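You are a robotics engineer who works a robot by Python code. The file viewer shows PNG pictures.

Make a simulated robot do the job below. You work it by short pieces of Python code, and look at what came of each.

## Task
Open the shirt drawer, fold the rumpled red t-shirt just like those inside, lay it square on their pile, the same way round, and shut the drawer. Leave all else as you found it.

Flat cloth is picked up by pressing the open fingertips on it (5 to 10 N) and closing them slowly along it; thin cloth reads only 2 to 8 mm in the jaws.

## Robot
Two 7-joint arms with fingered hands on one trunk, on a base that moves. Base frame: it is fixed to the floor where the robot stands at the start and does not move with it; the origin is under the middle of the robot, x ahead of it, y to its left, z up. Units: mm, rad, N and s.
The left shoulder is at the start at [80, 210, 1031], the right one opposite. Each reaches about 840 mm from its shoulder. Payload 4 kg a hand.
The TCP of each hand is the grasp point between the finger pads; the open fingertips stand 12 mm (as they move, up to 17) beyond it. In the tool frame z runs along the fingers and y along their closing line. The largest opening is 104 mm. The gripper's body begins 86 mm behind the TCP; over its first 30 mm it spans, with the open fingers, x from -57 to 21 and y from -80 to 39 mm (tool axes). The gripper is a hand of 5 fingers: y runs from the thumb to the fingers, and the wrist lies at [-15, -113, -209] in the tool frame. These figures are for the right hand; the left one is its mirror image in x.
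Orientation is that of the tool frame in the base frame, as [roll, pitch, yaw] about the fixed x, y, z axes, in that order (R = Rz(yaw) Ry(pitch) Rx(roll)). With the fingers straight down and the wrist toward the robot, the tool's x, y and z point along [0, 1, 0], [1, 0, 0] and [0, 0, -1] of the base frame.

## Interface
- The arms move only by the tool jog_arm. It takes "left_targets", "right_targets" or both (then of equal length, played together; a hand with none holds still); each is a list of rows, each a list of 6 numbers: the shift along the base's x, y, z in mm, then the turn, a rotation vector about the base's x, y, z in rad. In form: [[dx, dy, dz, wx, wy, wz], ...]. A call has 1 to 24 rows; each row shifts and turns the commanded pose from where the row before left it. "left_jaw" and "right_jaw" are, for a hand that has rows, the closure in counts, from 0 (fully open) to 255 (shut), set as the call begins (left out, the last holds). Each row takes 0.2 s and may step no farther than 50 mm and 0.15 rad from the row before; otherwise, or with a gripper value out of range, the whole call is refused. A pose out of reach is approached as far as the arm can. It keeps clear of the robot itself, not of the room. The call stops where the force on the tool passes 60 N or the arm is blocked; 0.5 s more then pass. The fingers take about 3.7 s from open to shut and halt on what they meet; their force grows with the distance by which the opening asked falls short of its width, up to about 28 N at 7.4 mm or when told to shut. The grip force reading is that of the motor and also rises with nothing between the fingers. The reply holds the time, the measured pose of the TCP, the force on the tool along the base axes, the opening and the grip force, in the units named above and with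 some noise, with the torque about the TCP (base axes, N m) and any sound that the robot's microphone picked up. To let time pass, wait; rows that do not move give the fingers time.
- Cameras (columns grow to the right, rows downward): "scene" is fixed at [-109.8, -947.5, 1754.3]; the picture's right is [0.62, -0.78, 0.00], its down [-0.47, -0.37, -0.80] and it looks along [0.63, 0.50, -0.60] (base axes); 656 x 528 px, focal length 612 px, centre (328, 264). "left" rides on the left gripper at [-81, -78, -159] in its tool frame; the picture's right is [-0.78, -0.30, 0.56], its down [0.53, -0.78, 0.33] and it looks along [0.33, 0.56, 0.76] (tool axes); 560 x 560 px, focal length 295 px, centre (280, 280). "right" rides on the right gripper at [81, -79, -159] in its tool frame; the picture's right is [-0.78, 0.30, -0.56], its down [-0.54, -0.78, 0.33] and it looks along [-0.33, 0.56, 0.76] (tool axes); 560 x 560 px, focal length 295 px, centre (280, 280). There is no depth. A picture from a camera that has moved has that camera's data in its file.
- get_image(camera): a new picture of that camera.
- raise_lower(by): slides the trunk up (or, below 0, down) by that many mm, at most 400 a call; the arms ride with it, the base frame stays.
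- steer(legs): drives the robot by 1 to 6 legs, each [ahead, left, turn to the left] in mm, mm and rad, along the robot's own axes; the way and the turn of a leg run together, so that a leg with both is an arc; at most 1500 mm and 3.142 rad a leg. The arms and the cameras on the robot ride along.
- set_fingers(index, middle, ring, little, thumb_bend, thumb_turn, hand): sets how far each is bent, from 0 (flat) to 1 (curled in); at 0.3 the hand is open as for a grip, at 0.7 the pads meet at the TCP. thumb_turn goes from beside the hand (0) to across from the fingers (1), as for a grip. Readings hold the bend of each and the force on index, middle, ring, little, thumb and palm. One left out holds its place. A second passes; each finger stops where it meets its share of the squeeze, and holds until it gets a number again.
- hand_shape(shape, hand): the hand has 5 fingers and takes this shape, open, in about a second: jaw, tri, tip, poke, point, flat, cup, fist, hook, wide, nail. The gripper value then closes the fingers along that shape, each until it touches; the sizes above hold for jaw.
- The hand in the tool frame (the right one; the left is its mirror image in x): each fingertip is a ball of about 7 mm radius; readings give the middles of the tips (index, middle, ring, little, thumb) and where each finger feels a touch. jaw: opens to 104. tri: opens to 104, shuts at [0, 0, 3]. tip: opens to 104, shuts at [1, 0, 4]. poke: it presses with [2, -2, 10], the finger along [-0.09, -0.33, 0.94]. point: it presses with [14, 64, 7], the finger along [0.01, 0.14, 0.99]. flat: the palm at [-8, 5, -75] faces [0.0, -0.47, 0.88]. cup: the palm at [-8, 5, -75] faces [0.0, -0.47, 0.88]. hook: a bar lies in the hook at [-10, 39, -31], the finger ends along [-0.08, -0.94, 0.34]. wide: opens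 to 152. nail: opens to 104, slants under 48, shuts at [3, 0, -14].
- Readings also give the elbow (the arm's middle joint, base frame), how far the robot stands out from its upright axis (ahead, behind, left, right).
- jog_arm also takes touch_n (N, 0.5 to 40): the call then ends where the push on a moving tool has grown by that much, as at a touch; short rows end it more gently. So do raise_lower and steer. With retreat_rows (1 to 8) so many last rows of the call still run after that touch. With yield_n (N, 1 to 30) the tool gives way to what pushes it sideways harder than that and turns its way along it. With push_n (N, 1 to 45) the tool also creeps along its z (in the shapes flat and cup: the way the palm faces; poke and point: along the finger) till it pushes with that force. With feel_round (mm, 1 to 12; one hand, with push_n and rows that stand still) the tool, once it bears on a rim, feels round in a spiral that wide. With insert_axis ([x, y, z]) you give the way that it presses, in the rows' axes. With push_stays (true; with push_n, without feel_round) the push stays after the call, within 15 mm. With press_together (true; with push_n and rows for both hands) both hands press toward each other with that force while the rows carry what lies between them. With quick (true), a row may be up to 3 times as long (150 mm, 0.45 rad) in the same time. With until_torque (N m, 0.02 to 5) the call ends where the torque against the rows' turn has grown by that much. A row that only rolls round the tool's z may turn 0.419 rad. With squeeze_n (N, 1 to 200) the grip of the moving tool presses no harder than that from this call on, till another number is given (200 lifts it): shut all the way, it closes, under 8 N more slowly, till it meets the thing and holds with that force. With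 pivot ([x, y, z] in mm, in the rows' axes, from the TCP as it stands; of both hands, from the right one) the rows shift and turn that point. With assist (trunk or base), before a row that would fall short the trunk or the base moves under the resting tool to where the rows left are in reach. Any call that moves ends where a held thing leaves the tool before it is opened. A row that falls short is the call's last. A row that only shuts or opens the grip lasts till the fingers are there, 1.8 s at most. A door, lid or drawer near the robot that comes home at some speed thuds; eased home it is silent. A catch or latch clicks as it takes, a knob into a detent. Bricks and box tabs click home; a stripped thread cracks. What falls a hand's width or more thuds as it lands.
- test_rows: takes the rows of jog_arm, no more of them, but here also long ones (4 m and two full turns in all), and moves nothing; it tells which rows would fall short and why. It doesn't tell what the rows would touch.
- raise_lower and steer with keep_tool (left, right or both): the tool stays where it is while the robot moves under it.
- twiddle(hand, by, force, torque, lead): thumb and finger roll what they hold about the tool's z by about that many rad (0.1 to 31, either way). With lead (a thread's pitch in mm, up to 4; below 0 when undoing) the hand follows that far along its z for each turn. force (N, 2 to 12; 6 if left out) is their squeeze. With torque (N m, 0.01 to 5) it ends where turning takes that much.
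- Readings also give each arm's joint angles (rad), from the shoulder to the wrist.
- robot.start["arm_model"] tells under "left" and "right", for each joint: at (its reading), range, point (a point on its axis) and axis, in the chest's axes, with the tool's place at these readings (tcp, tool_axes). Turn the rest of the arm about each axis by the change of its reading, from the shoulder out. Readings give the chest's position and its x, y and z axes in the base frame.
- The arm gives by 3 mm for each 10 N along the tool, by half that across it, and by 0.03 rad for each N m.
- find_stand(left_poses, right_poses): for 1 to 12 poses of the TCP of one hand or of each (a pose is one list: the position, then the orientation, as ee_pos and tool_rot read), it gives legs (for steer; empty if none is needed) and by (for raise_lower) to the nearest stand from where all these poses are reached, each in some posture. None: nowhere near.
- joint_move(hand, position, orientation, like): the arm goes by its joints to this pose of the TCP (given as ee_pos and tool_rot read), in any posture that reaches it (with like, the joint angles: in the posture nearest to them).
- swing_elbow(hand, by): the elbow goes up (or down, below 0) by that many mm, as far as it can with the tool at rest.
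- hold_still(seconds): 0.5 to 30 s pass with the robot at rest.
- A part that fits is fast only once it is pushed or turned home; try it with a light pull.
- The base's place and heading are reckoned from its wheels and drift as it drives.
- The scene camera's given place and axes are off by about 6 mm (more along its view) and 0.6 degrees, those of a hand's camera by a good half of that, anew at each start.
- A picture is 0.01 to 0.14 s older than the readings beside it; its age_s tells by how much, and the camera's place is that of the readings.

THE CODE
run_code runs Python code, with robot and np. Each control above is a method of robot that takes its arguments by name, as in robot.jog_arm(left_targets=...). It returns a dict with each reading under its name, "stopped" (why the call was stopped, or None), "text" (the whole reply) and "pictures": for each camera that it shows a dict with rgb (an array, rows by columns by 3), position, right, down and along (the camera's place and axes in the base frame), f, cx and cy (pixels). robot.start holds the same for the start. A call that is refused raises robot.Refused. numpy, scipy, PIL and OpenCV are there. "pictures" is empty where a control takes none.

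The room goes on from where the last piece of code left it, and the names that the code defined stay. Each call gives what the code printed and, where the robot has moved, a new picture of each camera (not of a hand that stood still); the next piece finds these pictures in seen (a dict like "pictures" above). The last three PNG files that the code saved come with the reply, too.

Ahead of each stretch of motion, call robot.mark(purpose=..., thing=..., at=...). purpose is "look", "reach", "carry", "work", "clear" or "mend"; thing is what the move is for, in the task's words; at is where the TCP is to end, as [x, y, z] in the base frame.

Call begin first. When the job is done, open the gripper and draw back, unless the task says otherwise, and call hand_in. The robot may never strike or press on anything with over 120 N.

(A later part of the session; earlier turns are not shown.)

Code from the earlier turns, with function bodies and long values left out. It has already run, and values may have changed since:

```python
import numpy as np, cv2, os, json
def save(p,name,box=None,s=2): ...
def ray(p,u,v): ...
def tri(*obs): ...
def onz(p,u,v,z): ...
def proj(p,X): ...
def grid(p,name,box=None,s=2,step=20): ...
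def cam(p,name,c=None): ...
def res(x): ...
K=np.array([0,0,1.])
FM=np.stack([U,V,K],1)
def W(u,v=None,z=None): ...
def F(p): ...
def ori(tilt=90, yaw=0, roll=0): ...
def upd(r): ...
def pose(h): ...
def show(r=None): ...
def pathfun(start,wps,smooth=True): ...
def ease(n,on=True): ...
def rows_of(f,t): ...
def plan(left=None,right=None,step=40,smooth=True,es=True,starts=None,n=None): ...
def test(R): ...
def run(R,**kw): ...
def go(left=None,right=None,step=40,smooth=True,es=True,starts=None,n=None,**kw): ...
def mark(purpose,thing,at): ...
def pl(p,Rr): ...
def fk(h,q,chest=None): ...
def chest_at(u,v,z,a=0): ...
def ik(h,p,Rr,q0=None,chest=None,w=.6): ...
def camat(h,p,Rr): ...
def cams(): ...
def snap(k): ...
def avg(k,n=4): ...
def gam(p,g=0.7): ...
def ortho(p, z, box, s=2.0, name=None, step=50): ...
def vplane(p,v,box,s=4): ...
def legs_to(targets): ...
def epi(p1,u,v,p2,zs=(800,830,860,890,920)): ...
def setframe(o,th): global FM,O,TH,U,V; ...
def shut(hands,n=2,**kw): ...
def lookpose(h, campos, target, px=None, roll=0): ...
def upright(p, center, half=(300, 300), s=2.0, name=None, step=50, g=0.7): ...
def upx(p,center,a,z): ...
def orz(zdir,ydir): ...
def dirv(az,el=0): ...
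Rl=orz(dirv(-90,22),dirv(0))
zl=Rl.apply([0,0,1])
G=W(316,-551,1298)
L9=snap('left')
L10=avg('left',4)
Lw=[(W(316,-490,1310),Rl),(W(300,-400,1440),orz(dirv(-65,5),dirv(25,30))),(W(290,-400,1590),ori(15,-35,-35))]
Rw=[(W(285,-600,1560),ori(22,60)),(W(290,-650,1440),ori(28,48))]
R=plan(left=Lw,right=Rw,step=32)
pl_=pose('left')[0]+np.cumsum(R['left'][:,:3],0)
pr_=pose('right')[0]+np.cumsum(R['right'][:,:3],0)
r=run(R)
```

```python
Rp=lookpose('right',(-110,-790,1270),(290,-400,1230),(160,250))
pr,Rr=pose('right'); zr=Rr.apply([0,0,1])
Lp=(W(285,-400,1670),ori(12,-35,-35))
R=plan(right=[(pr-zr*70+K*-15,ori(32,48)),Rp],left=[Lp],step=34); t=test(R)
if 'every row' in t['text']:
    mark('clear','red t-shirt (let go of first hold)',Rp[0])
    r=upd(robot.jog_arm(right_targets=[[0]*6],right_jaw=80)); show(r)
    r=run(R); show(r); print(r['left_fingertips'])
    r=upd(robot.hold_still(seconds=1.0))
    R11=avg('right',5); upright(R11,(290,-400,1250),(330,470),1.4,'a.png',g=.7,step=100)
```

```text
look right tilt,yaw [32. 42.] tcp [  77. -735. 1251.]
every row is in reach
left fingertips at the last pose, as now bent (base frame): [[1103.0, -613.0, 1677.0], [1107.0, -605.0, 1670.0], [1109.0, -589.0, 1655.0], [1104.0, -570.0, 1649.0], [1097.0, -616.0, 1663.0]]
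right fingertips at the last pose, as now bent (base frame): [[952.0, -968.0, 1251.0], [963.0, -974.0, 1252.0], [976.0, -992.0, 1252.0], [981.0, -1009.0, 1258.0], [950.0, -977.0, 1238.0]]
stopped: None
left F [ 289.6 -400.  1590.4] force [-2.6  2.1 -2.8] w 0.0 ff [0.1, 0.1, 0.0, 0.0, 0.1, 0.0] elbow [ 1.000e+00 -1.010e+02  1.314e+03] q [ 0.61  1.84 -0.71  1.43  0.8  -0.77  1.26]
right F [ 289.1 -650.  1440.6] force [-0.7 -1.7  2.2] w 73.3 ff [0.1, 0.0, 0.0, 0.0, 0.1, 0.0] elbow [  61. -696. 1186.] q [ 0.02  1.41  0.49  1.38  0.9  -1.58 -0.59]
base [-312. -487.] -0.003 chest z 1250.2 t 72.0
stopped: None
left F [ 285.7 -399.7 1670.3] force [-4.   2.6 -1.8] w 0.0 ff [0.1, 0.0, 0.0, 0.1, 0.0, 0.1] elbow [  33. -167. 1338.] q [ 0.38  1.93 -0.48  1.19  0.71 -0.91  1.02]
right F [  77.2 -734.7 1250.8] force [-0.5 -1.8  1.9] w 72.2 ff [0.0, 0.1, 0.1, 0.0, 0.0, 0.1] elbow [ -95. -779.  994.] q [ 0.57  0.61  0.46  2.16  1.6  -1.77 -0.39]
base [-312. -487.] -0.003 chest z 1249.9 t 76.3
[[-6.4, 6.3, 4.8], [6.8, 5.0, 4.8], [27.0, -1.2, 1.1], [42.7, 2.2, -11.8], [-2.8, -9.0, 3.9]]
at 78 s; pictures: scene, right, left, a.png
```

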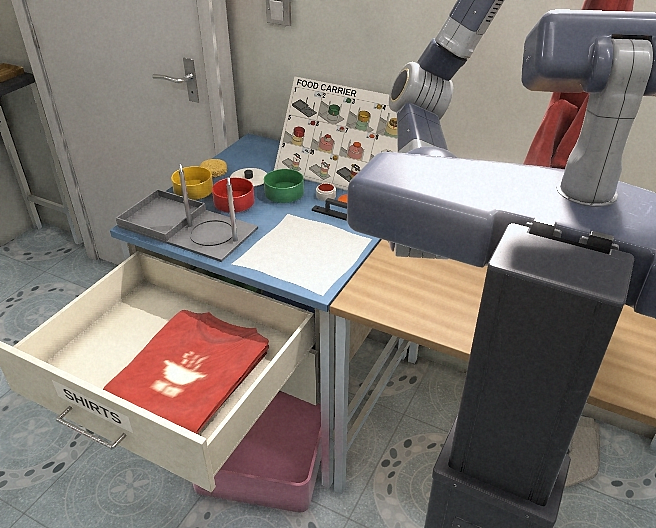

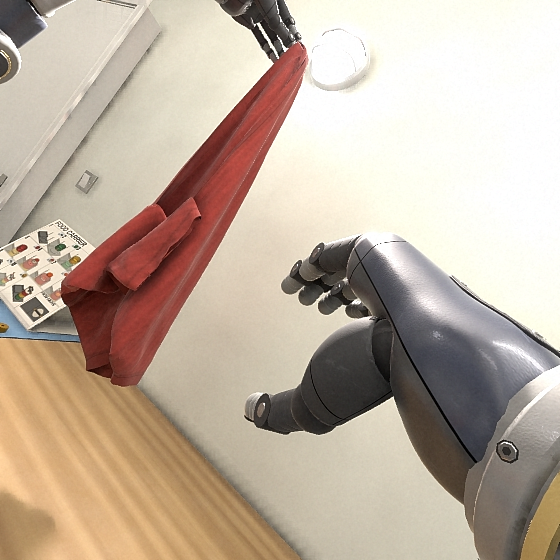

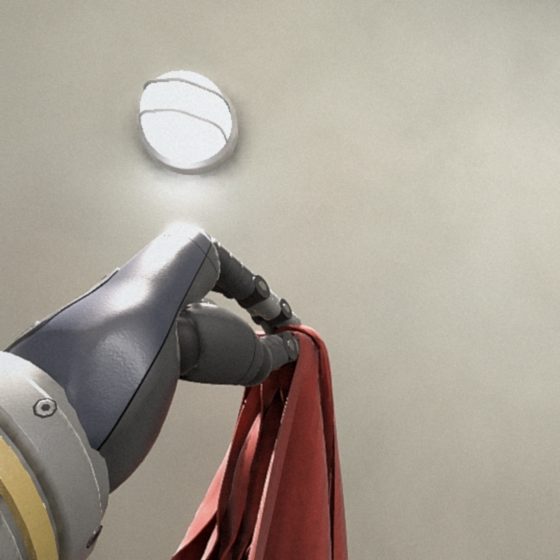

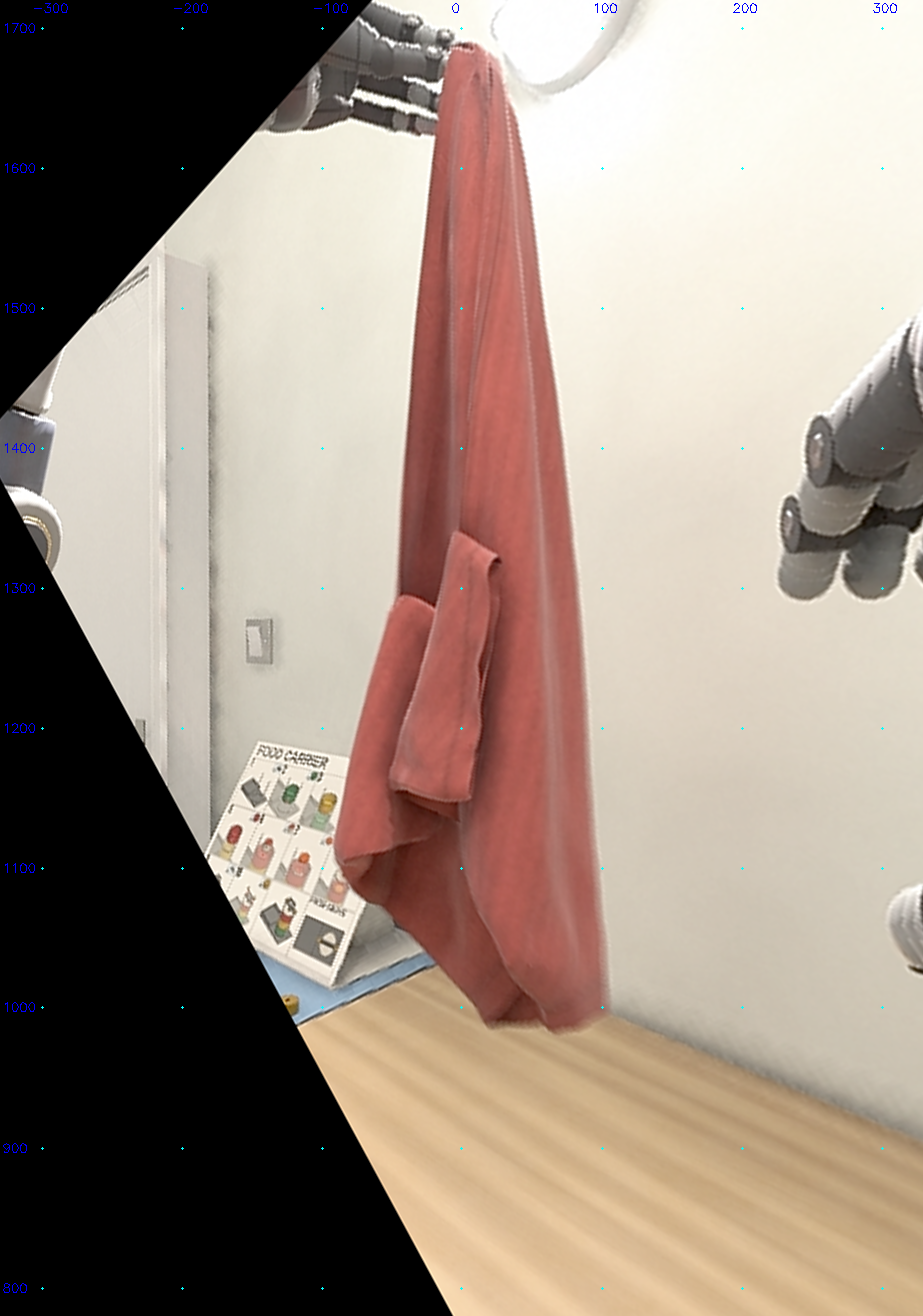

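```python
R11=avg('right',8); L11=avg('left',6); S11=avg('scene',5)
upright(R11,(290,-400,1330),(130,370),2.2,'a.png',g=.8,step=50)
save(gam(L11,.6),'b.png',box=(150,300,380,560),s=4.5)
save(gam(S11,.6),'c.png',box=(500,0,656,180),s=6)
```

```text
at 79 s; pictures: a.png, b.png, c.png
```

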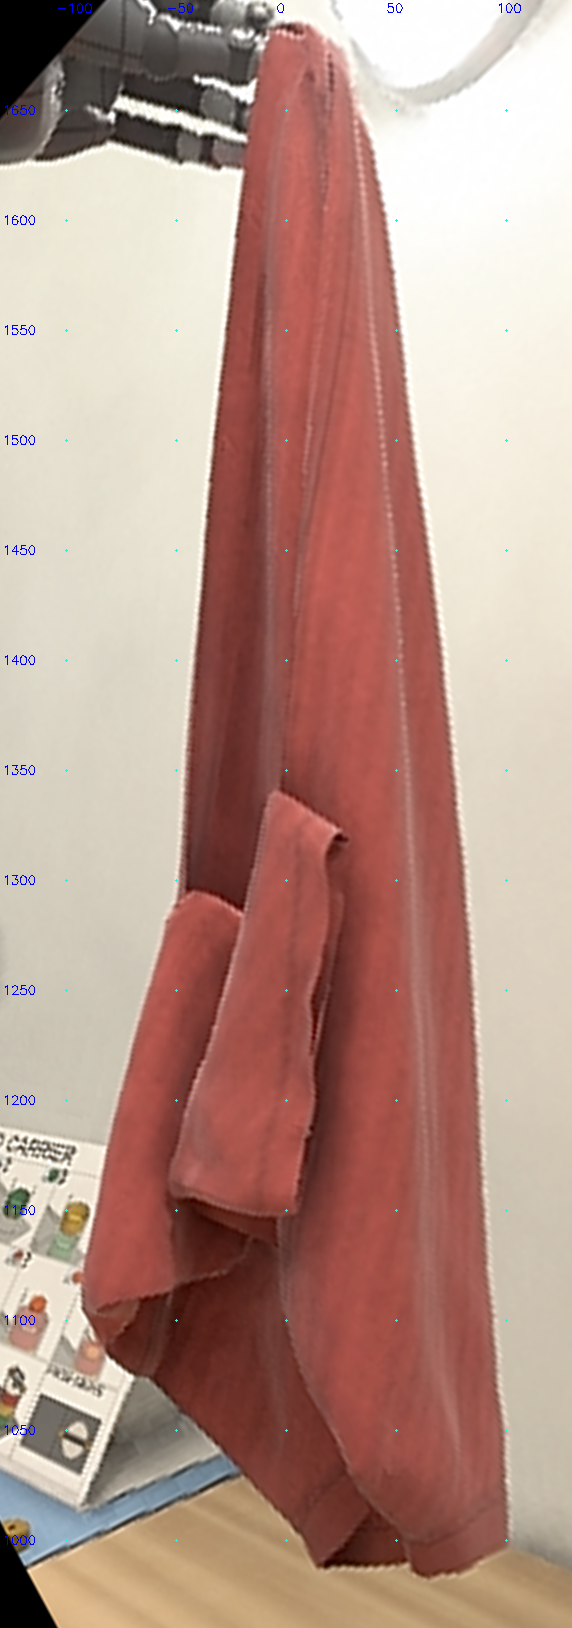

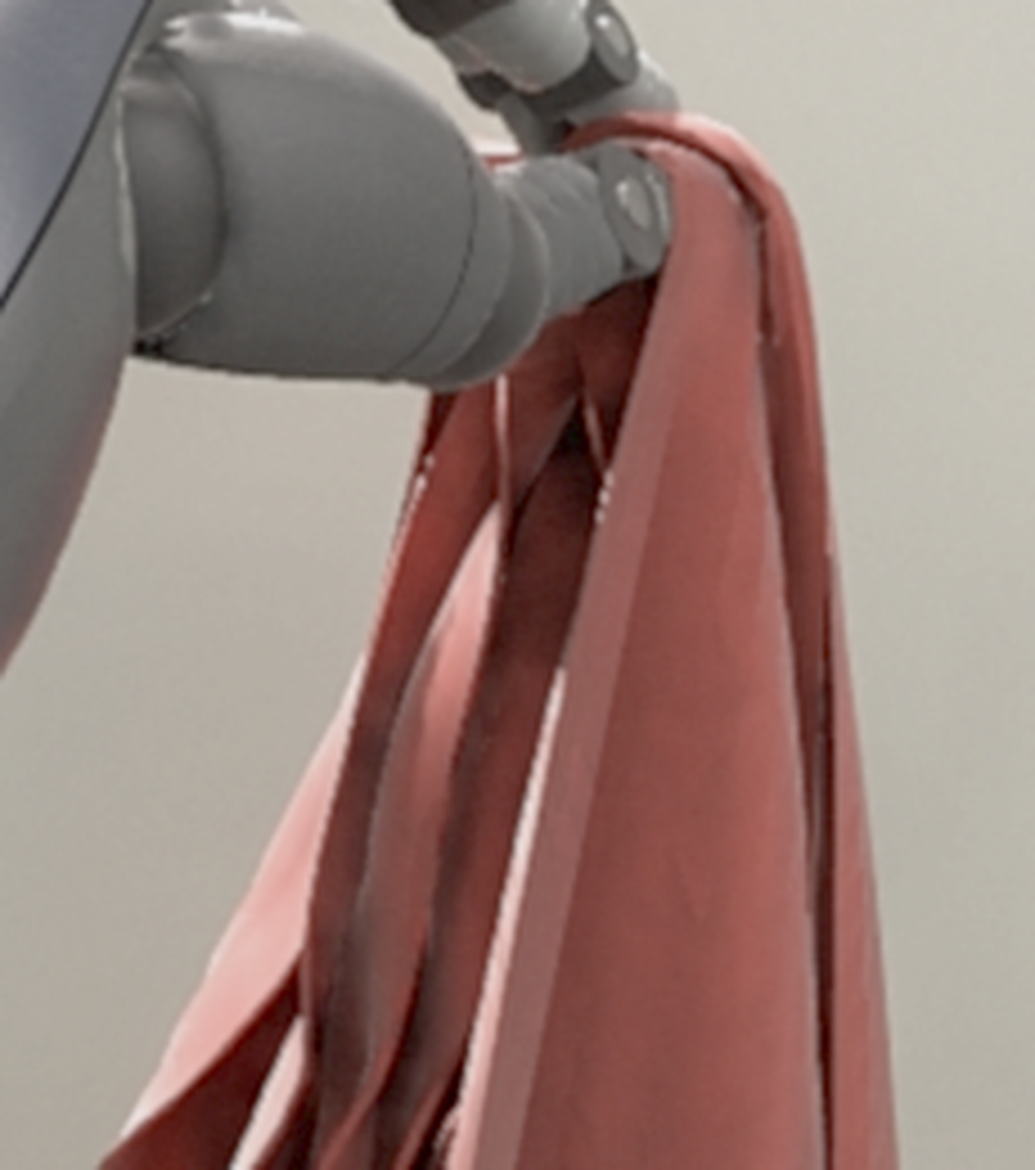

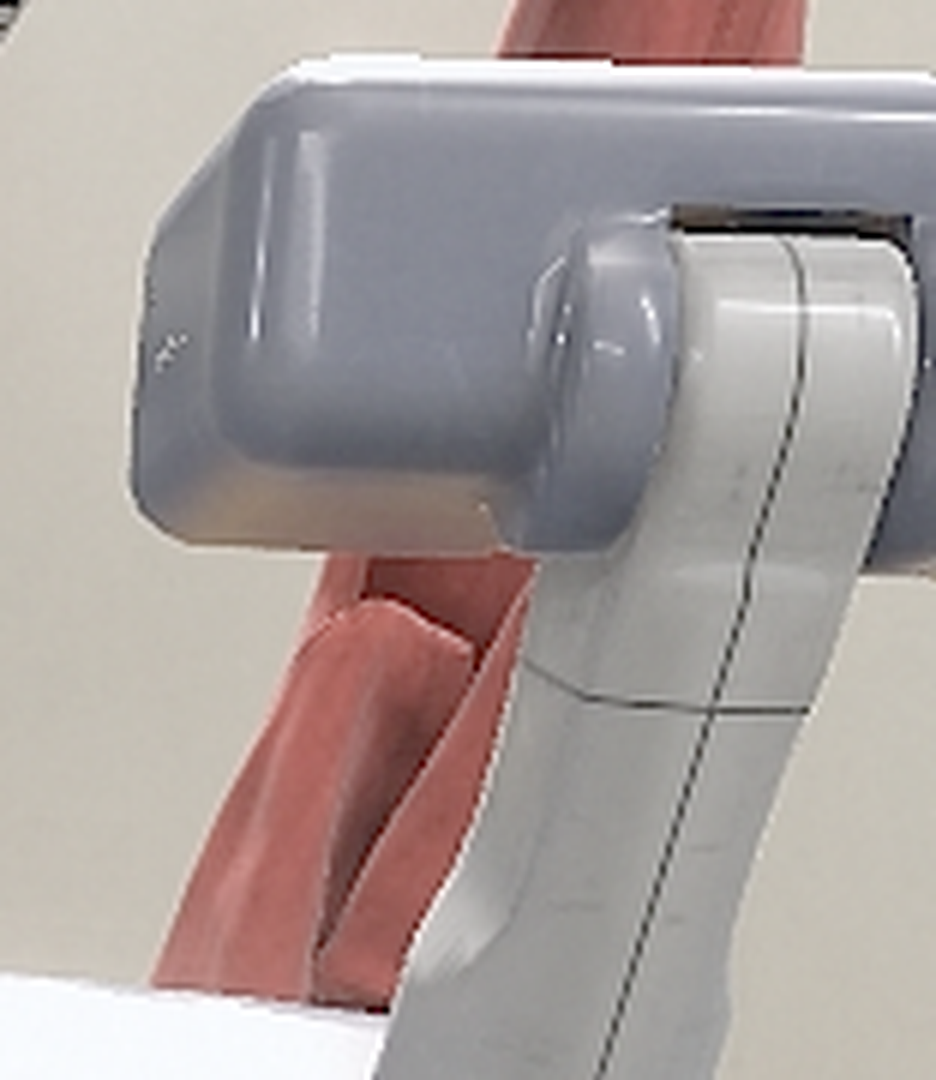

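```python
print(F(L11['position']).round(),(L11['along']@FM).round(2))
for pos,o in [((260,-300,1650),(12,55,-35)),((220,-250,1620),(12,70,-35)),((200,-230,1600),(15,80,-35)),((220,-260,1620),(20,70,-20))]:
    q,e,J=ik('left',W(pos),ori(*o)); print(pos,o,round(e,1),q.round(2),F(J[3]).round(),F(J[5]).round())
Lp=(W(225,-260,1620),ori(15,70,-30))
Rp=lookpose('right',(-95,-610,1200),(225,-260,1200),(170,270))
R=plan(left=[Lp],right=[Rp],step=36); t=test(R)
```

```text
[  91. -378. 1683.] [ 0.99 -0.09  0.12]
(260, -300, 1650) (12, 55, -35) 0.0 [-0.13  2.14 -1.22  0.67 -0.52 -1.78  1.4 ] [  27. -295. 1407.] [ 151. -502. 1586.]
(220, -250, 1620) (12, 70, -35) 0.0 [ 0.02  2.11 -1.26  0.8  -0.6  -1.99  1.31] [  31. -257. 1398.] [ 167. -474. 1556.]
(200, -230, 1600) (15, 80, -35) 0.0 [-0.01  1.96 -0.98  0.81 -1.04 -1.99  1.15] [  52. -268. 1353.] [ 179. -461. 1546.]
(220, -260, 1620) (20, 70, -20) 0.0 [ 0.    2.14 -1.19  0.82 -0.5  -1.95  1.03] [  27. -263. 1406.] [ 138. -481. 1582.]
look right tilt,yaw [26. 49.] tcp [  85. -533. 1200.]
every row is in reach
left fingertips at the last pose, as now bent (base frame): [[1018.0, -477.0, 1627.0], [1008.0, -475.0, 1620.0], [991.0, -478.0, 1605.0], [973.0, -487.0, 1603.0], [1020.0, -482.0, 1612.0]]
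right fingertips at the last pose, as now bent (base frame): [[933.0, -753.0, 1237.0], [947.0, -761.0, 1237.0], [960.0, -773.0, 1239.0], [967.0, -790.0, 1246.0], [918.0, -790.0, 1160.0]]
at 79 s; pictures: scene
```

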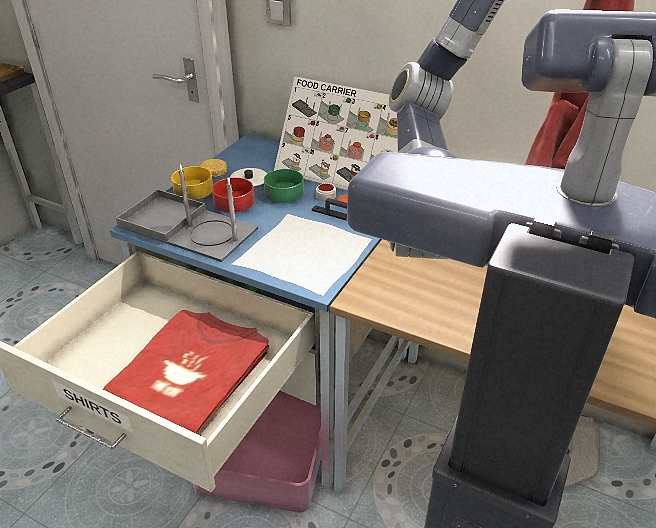

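```python
mark('work','red t-shirt (turn the hem toward the free hand)',Lp[0])
r=run(R); show(r)
r=upd(robot.hold_still(seconds=1.0))
R12=avg('right',6); S12=avg('scene',4)
upright(R12,(225,-260,1250),(200,400),1.8,'a.png',g=.8,step=50)
upright(S12,(225,-260,1250),(200,250),2.4,'b.png',g=.7,step=50)
```

```text
stopped: None
left F [ 223.7 -260.1 1619.7] force [-1.9 -0.3 -1.7] w 0.0 ff [0.0, 0.0, 0.1, 0.0, 0.0, 0.0] elbow [  54. -316. 1337.] q [-0.16  1.92 -0.71  0.79 -1.22 -1.78  1.05]
right F [  86.4 -532.1 1201.1] force [-1.8 -1.2  0.3] w 72.2 ff [0.0, 0.0, 0.0, 0.1, 0.1, 0.0] elbow [-234. -698.  949.] q [-0.01  0.06  0.13  2.39  1.22 -1.07 -0.67]
base [-312. -487.] -0.003 chest z 1249.7 t 82.6
at 85 s; pictures: scene, right, left, a.png, b.png
```

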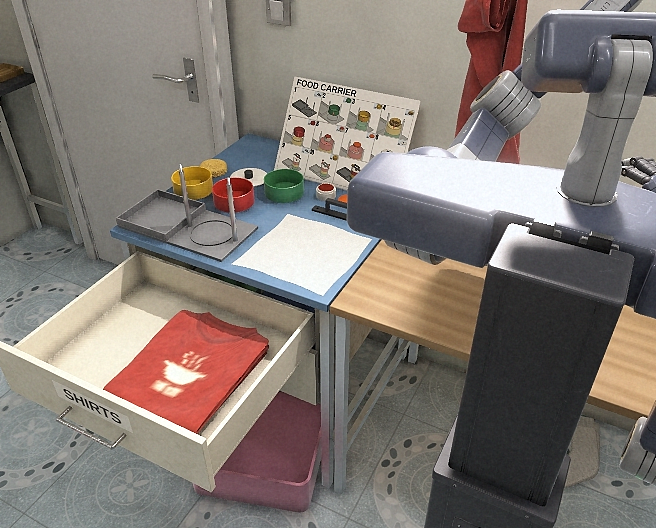

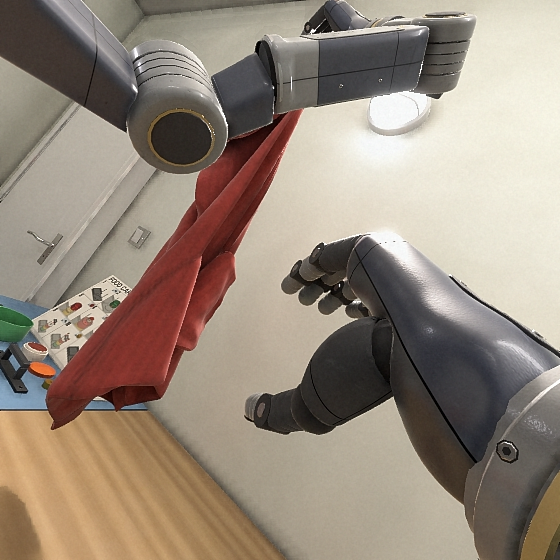

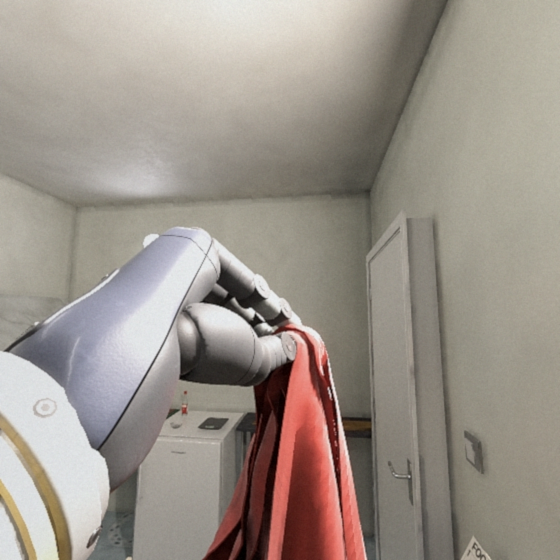

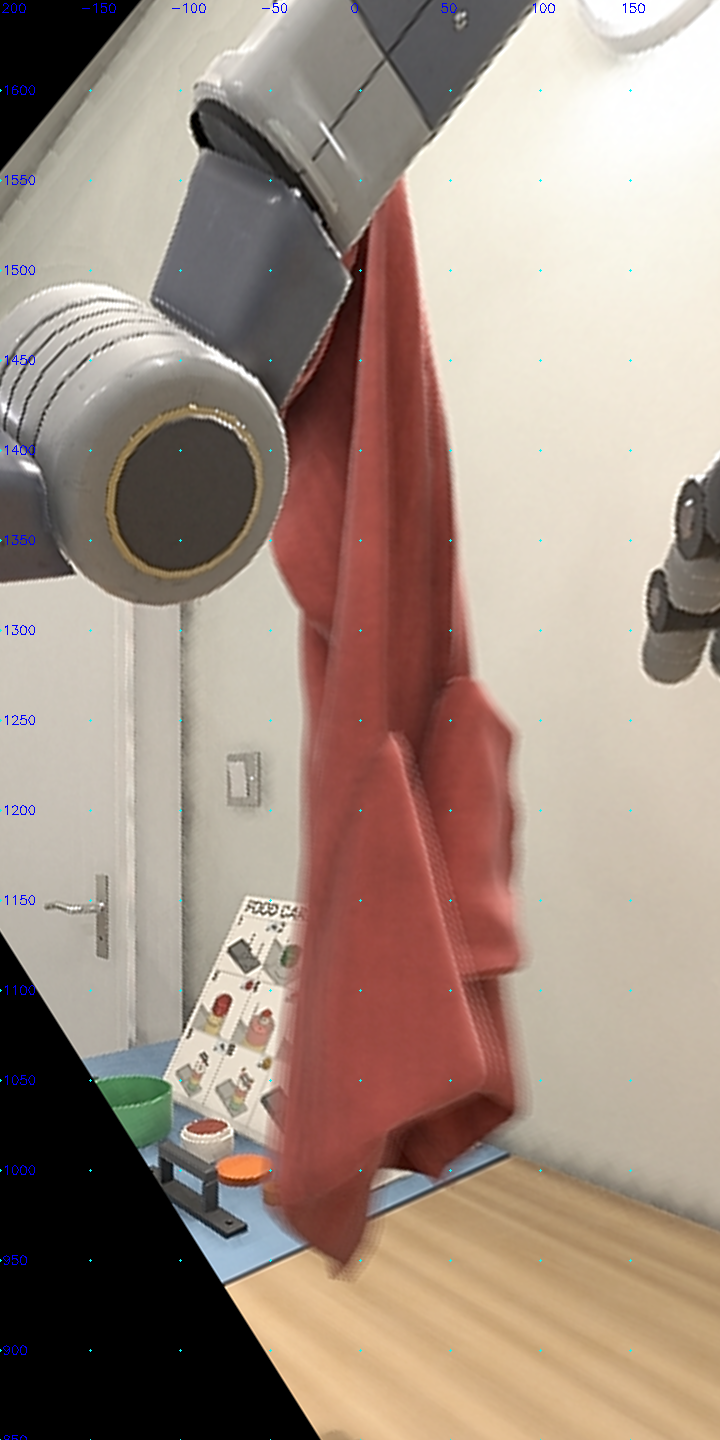

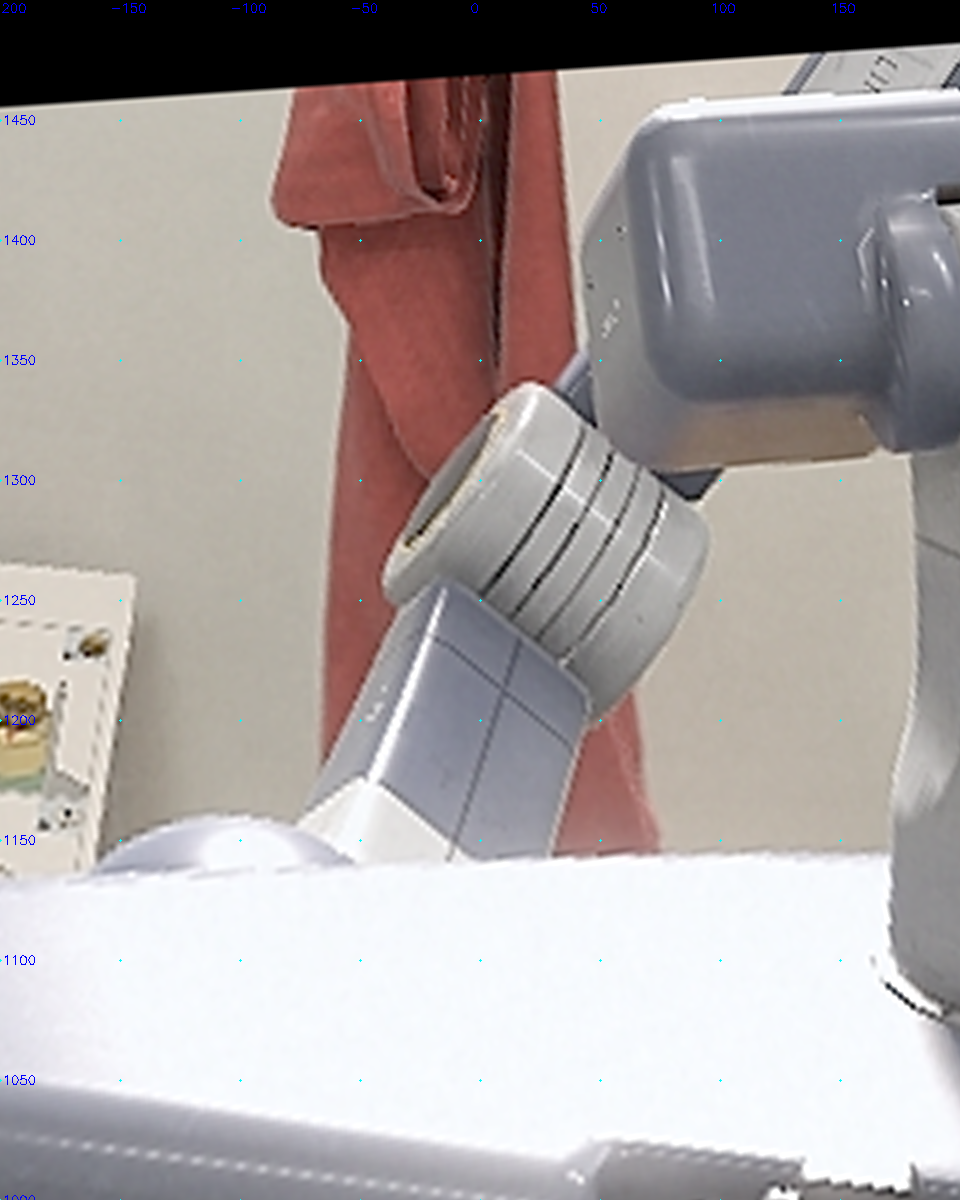

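```python
r=upd(robot.hold_still(seconds=2.0))
R13=avg('right',5); S13=avg('scene',5); L13=avg('left',5)
save(gam(S13,.6),'a.png',box=(440,0,550,110),s=9)
save(gam(L13,.6),'b.png',box=(180,300,390,560),s=4.5)
upright(R13,(225,-260,1230),(130,330),2.4,'c.png',g=.75,step=50)
```

```text
at 89 s; pictures: scene, a.png, b.png, c.png
```

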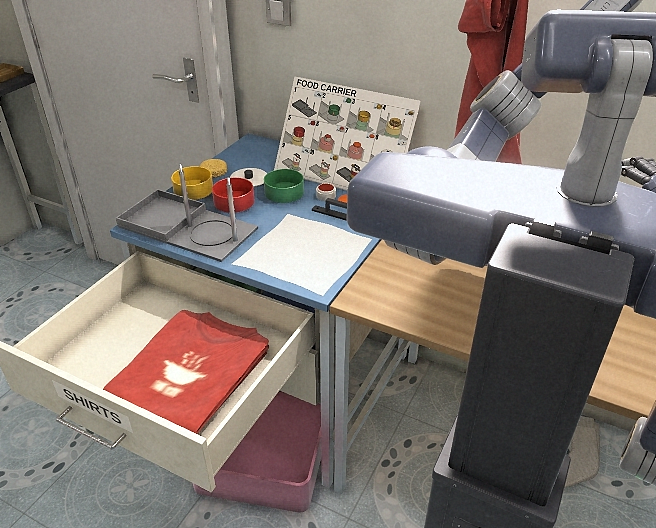

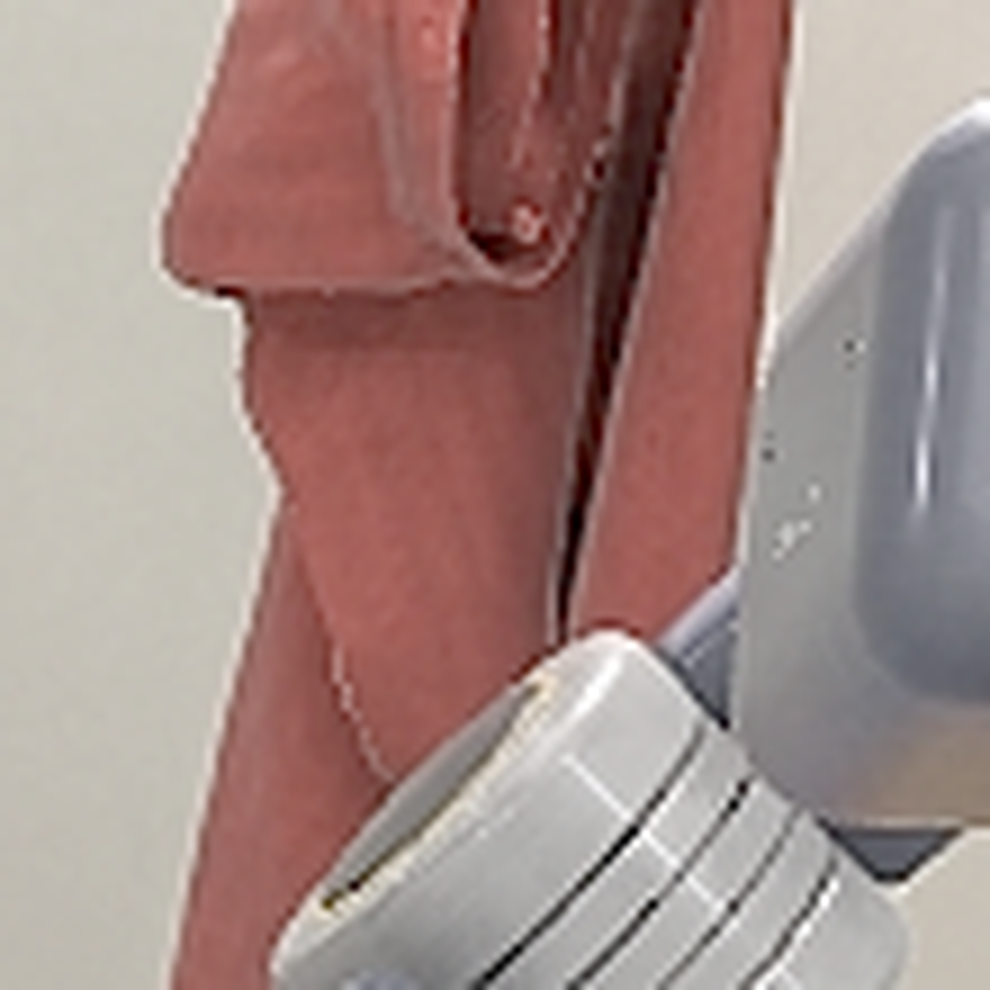

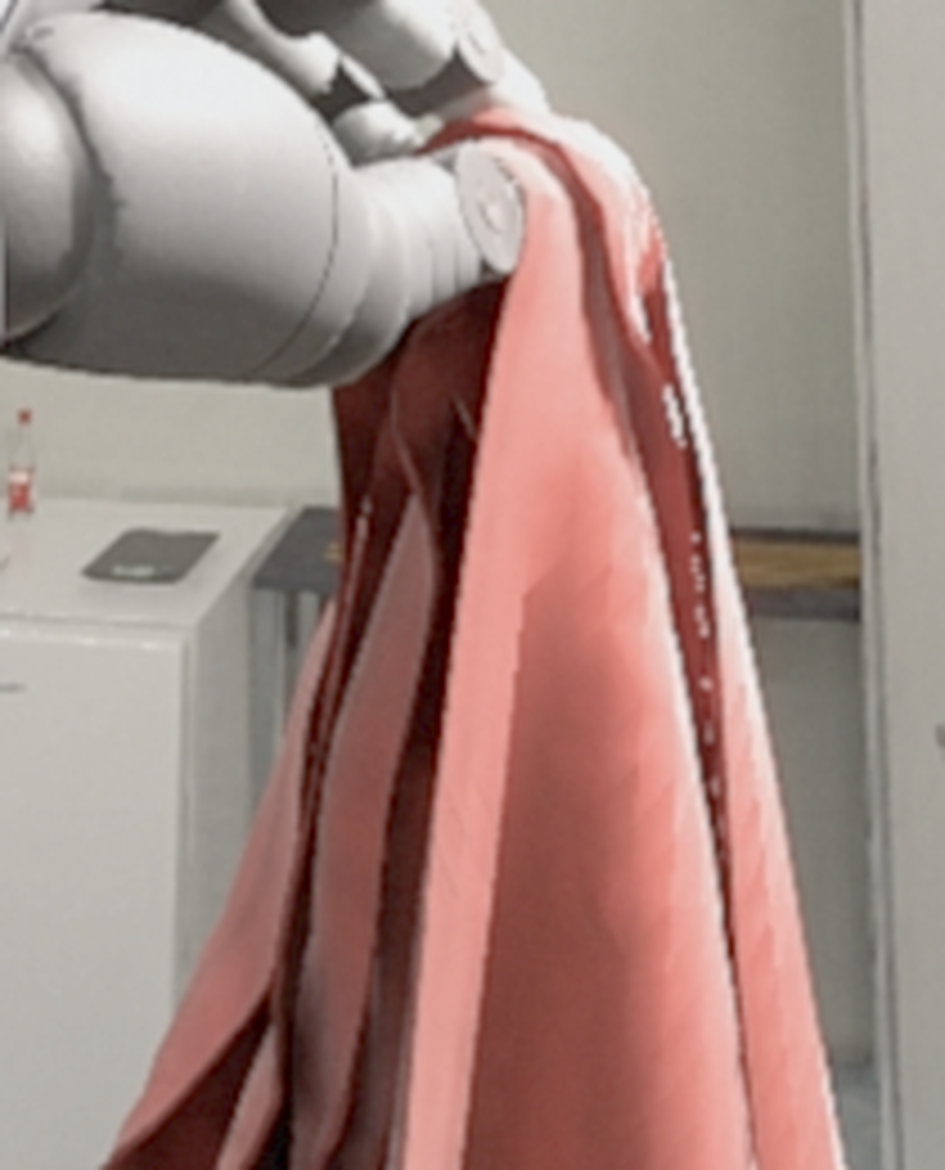

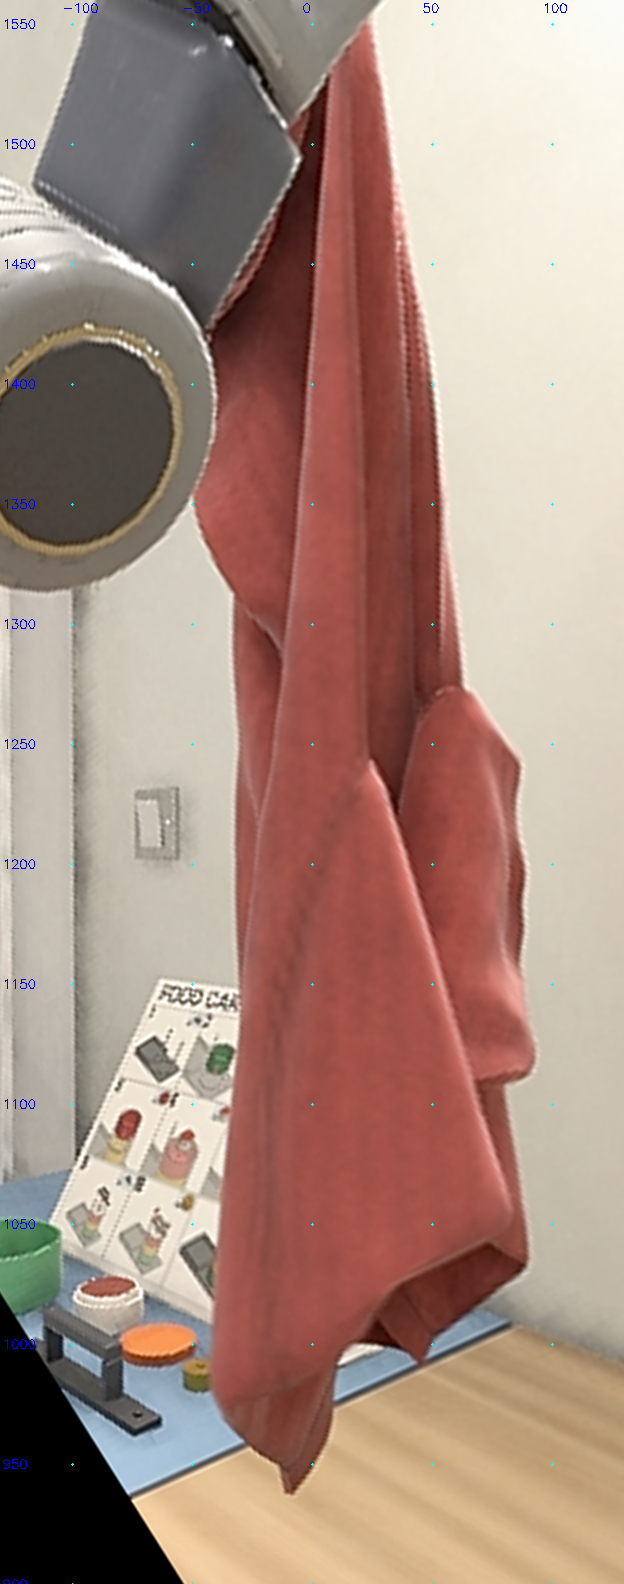

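```python
Rr_=orz(dirv(78,12),dirv(-12))
pre=W(150,-500,1020)
q,e,J=ik('right',pre,Rr_); print(q.round(2),e,F(J[3]).round(),F(J[5]).round(),F(camat('right',pre,Rr_)['position']).round(),proj(camat('right',pre,Rr_),W([[178,-285,1000],[200,-280,1240]])).round())
R=plan(right=[(pre,Rr_)],step=36); t=test(R)
if 'every row' in t['text']:
    mark('reach','red t-shirt shoulder',pre); r=run(R,right_jaw=100); show(r)
    R14=avg('right',5)
    cen=(225,-260,1100)
    upright(R14,cen,(130,190),3.4,'a.png',g=.7,step=20); upright(R13,cen,(130,190),3.4,'b.png',g=.7,step=20)
```

```text
[-0.02 -0.17 -0.09  1.69  1.91 -0.64 -0.19] 0.0020516502924167444 [-302. -704.  957.] [  -3. -674.  962.] [  37. -653. 1070.] [[224. 406.]
 [ 41. 309.]]
every row is in reach
right fingertips at the last pose, as now bent (base frame): [[1026.0, -731.0, 1027.0], [1026.0, -728.0, 1010.0], [1026.0, -728.0, 993.0], [1027.0, -738.0, 975.0], [939.0, -728.0, 1021.0]]
stopped: None
left F [ 224.3 -259.8 1619.9] force [-4.2  0.3 -2.4] w 0.0 ff [0.0, 0.1, 0.0, 0.1, 0.0, 0.0] elbow [  54. -316. 1337.] q [-0.16  1.92 -0.71  0.79 -1.22 -1.78  1.06]
right F [ 149.4 -500.6 1020.2] force [-1.2  0.4  4.1] w 63.6 ff [0.1, 0.0, 0.1, 0.1, 0.0, 0.0] elbow [-305. -705.  958.] q [-0.06 -0.18 -0.05  1.7   1.91 -0.63 -0.18]
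base [-312. -487.] -0.003 chest z 1249.7 t 93.0
at 93 s; pictures: scene, right, a.png, b.png
```

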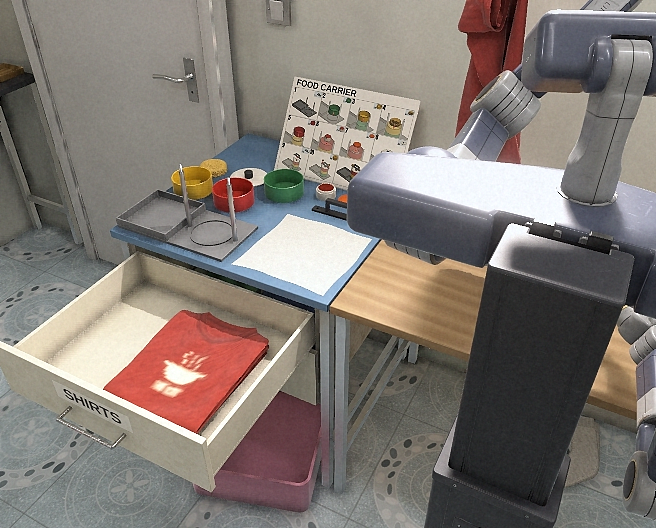

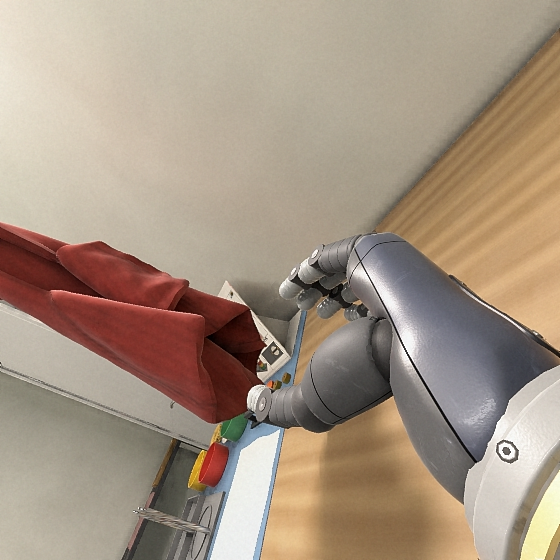

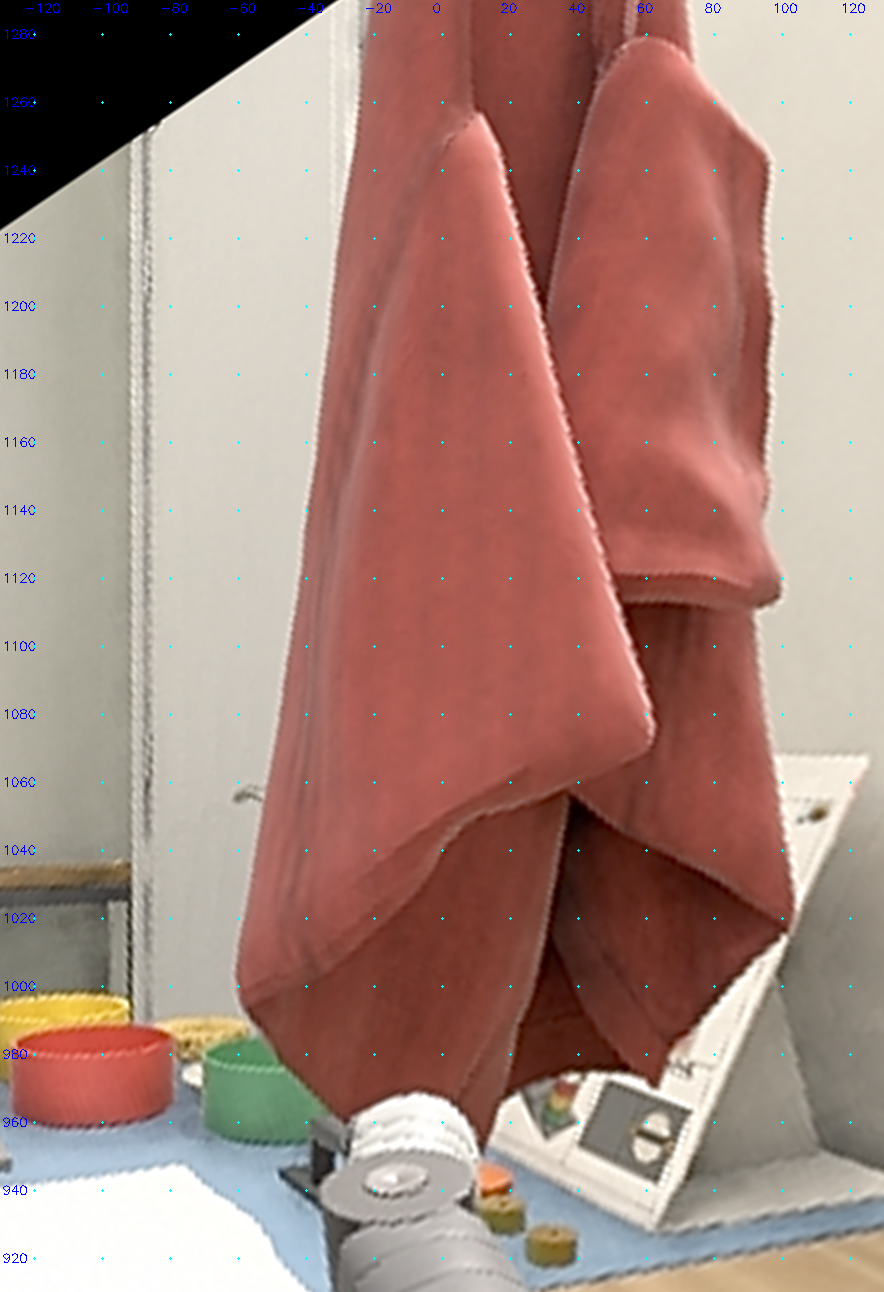

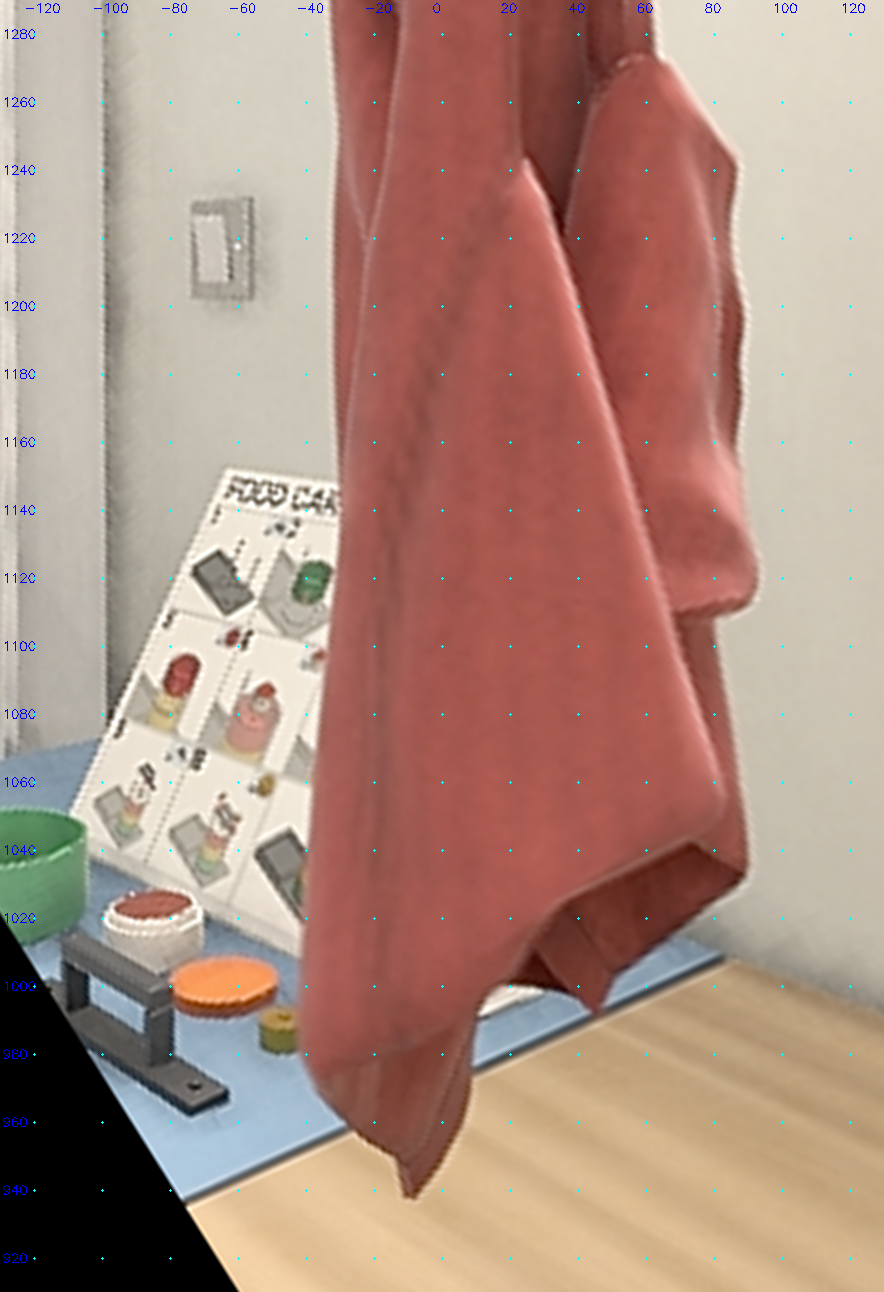

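```python
PT={}
for n,(a,b) in dict(A=((-58,996),(-38,972)),B=((-41,1002),(-19,978)),Cc=((62,1074),(82,1054)),mid=((3,1046),(30,1023)),armpit=((10,1257),(24,1243)),neckR=((62,972),(46,992)),farsh=((103,1019),(90,1033)),armpit2=((58,1279),(58,1274))).items():
    x,e=tri(upx(R14,cen,*a),upx(R13,cen,*b)); PT[n]=F(x); print(n,F(x).round(),e)
print([F(upx(R13,cen,-9,938)[0]['position']).round()])
o,d=ray(*upx(R13,cen,-9,938))
for t in (500,540,580,620): X=o+d*t; print(F(X).round(),proj(R14,X).round())
save(gam(R14,.6),'a.png',box=(170,280,300,440),s=7)
```

```text
A [ 155. -289. 1005.] [0.3, 0.3]
B [ 166. -301. 1011.] [0.5, 0.5]
Cc [ 236. -354. 1073.] [0.2, 0.2]
mid [ 194. -332. 1051.] [0.3, 0.3]
armpit [ 215. -303. 1239.] [0.7, 0.7]
neckR [ 310. -245.  961.] [0.8, 0.8]
farsh [ 326. -295. 1018.] [0.2, 0.2]
armpit2 [ 272. -295. 1274.] [0.9, 0.9]
[array([ -94., -610., 1201.])]
[ 194. -281.  958.] [256. 407.]
[ 217. -255.  939.] [266. 402.]
[ 240. -229.  920.] [273. 397.]
[ 263. -203.  900.] [280. 394.]
at 93 s; pictures: a.png
```

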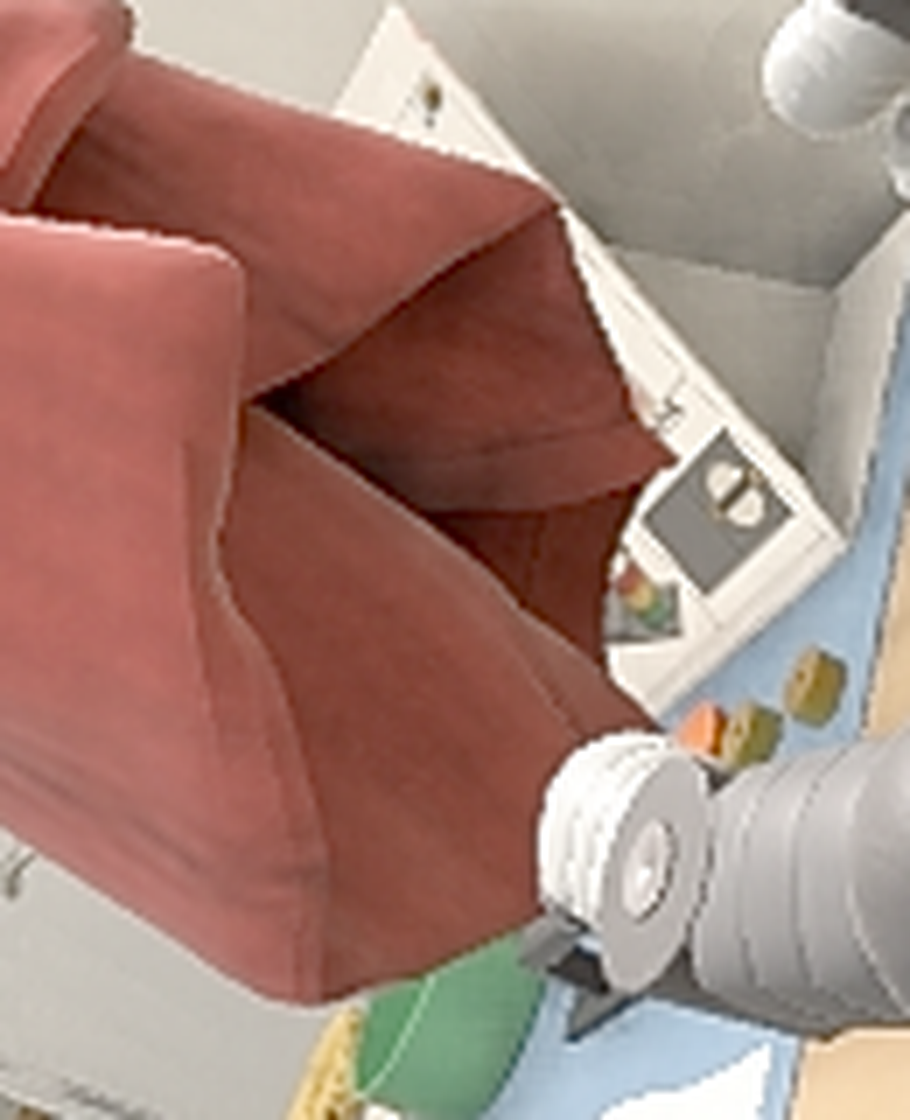

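```python
Rr_=orz(dirv(30,10),dirv(-60)); zr=Rr_.apply([0,0,1])
G=W(179,-289,1031); pre=G-zr*62
for pp in(pre,G):
    q,e,J=ik('right',pp,Rr_); print(q.round(2),e,F(J[3]).round(),F(J[5]).round())
R=plan(right=[(W(110,-400,1018),orz(dirv(50,10),dirv(-40))),(pre,Rr_)],step=32); t=test(R)
test(plan(right=[(pre,Rr_),(G,Rr_)]))
if 'every row' in t['text']:
    mark('reach','red t-shirt shoulder',pre); r=run(R,right_jaw=60); show(r)
    R15=avg('right',4); print({n:proj(R15,W(PT[n])).round().tolist() for n in('A','B','Cc')},proj(R15,G))
```

```text
[ 1.19 -0.72 -1.75  1.12  0.52  1.    0.47] 0.011356644558689786 [-321. -527. 1021.] [-107. -323.  969.]
[ 1.46 -0.82 -1.86  0.92  0.41  0.98  0.51] 0.01321214049233502 [-274. -488. 1041.] [ -54. -293.  980.]
right hand would fall short: row 4, 5, 6, 7, 8, 9 (row 4: the arm would meet the robot's body; short by 6.0 mm and 0.035 rad; another posture of the arm reaches the last pose; with assist the robot looks for a place from which the rows are in reach)
right fingertips at the last pose, as now bent (base frame): [[955.0, -585.0, 1027.0], [958.0, -584.0, 1010.0], [957.0, -585.0, 993.0], [952.0, -593.0, 976.0], [905.0, -527.0, 1021.0]]
right hand would fall short: row 4, 5, 6, 7 (row 4: the arm would meet the robot's body; short by 8.0 mm and 0.035 rad; another posture of the arm reaches the last pose; with assist the robot looks for a place from which the rows are in reach)
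right fingertips at the last pose, as now bent (base frame): [[1001.0, -546.0, 1038.0], [1004.0, -545.0, 1021.0], [1004.0, -546.0, 1004.0], [998.0, -554.0, 987.0], [952.0, -487.0, 1031.0]]
at 93 s; pictures: scene
```

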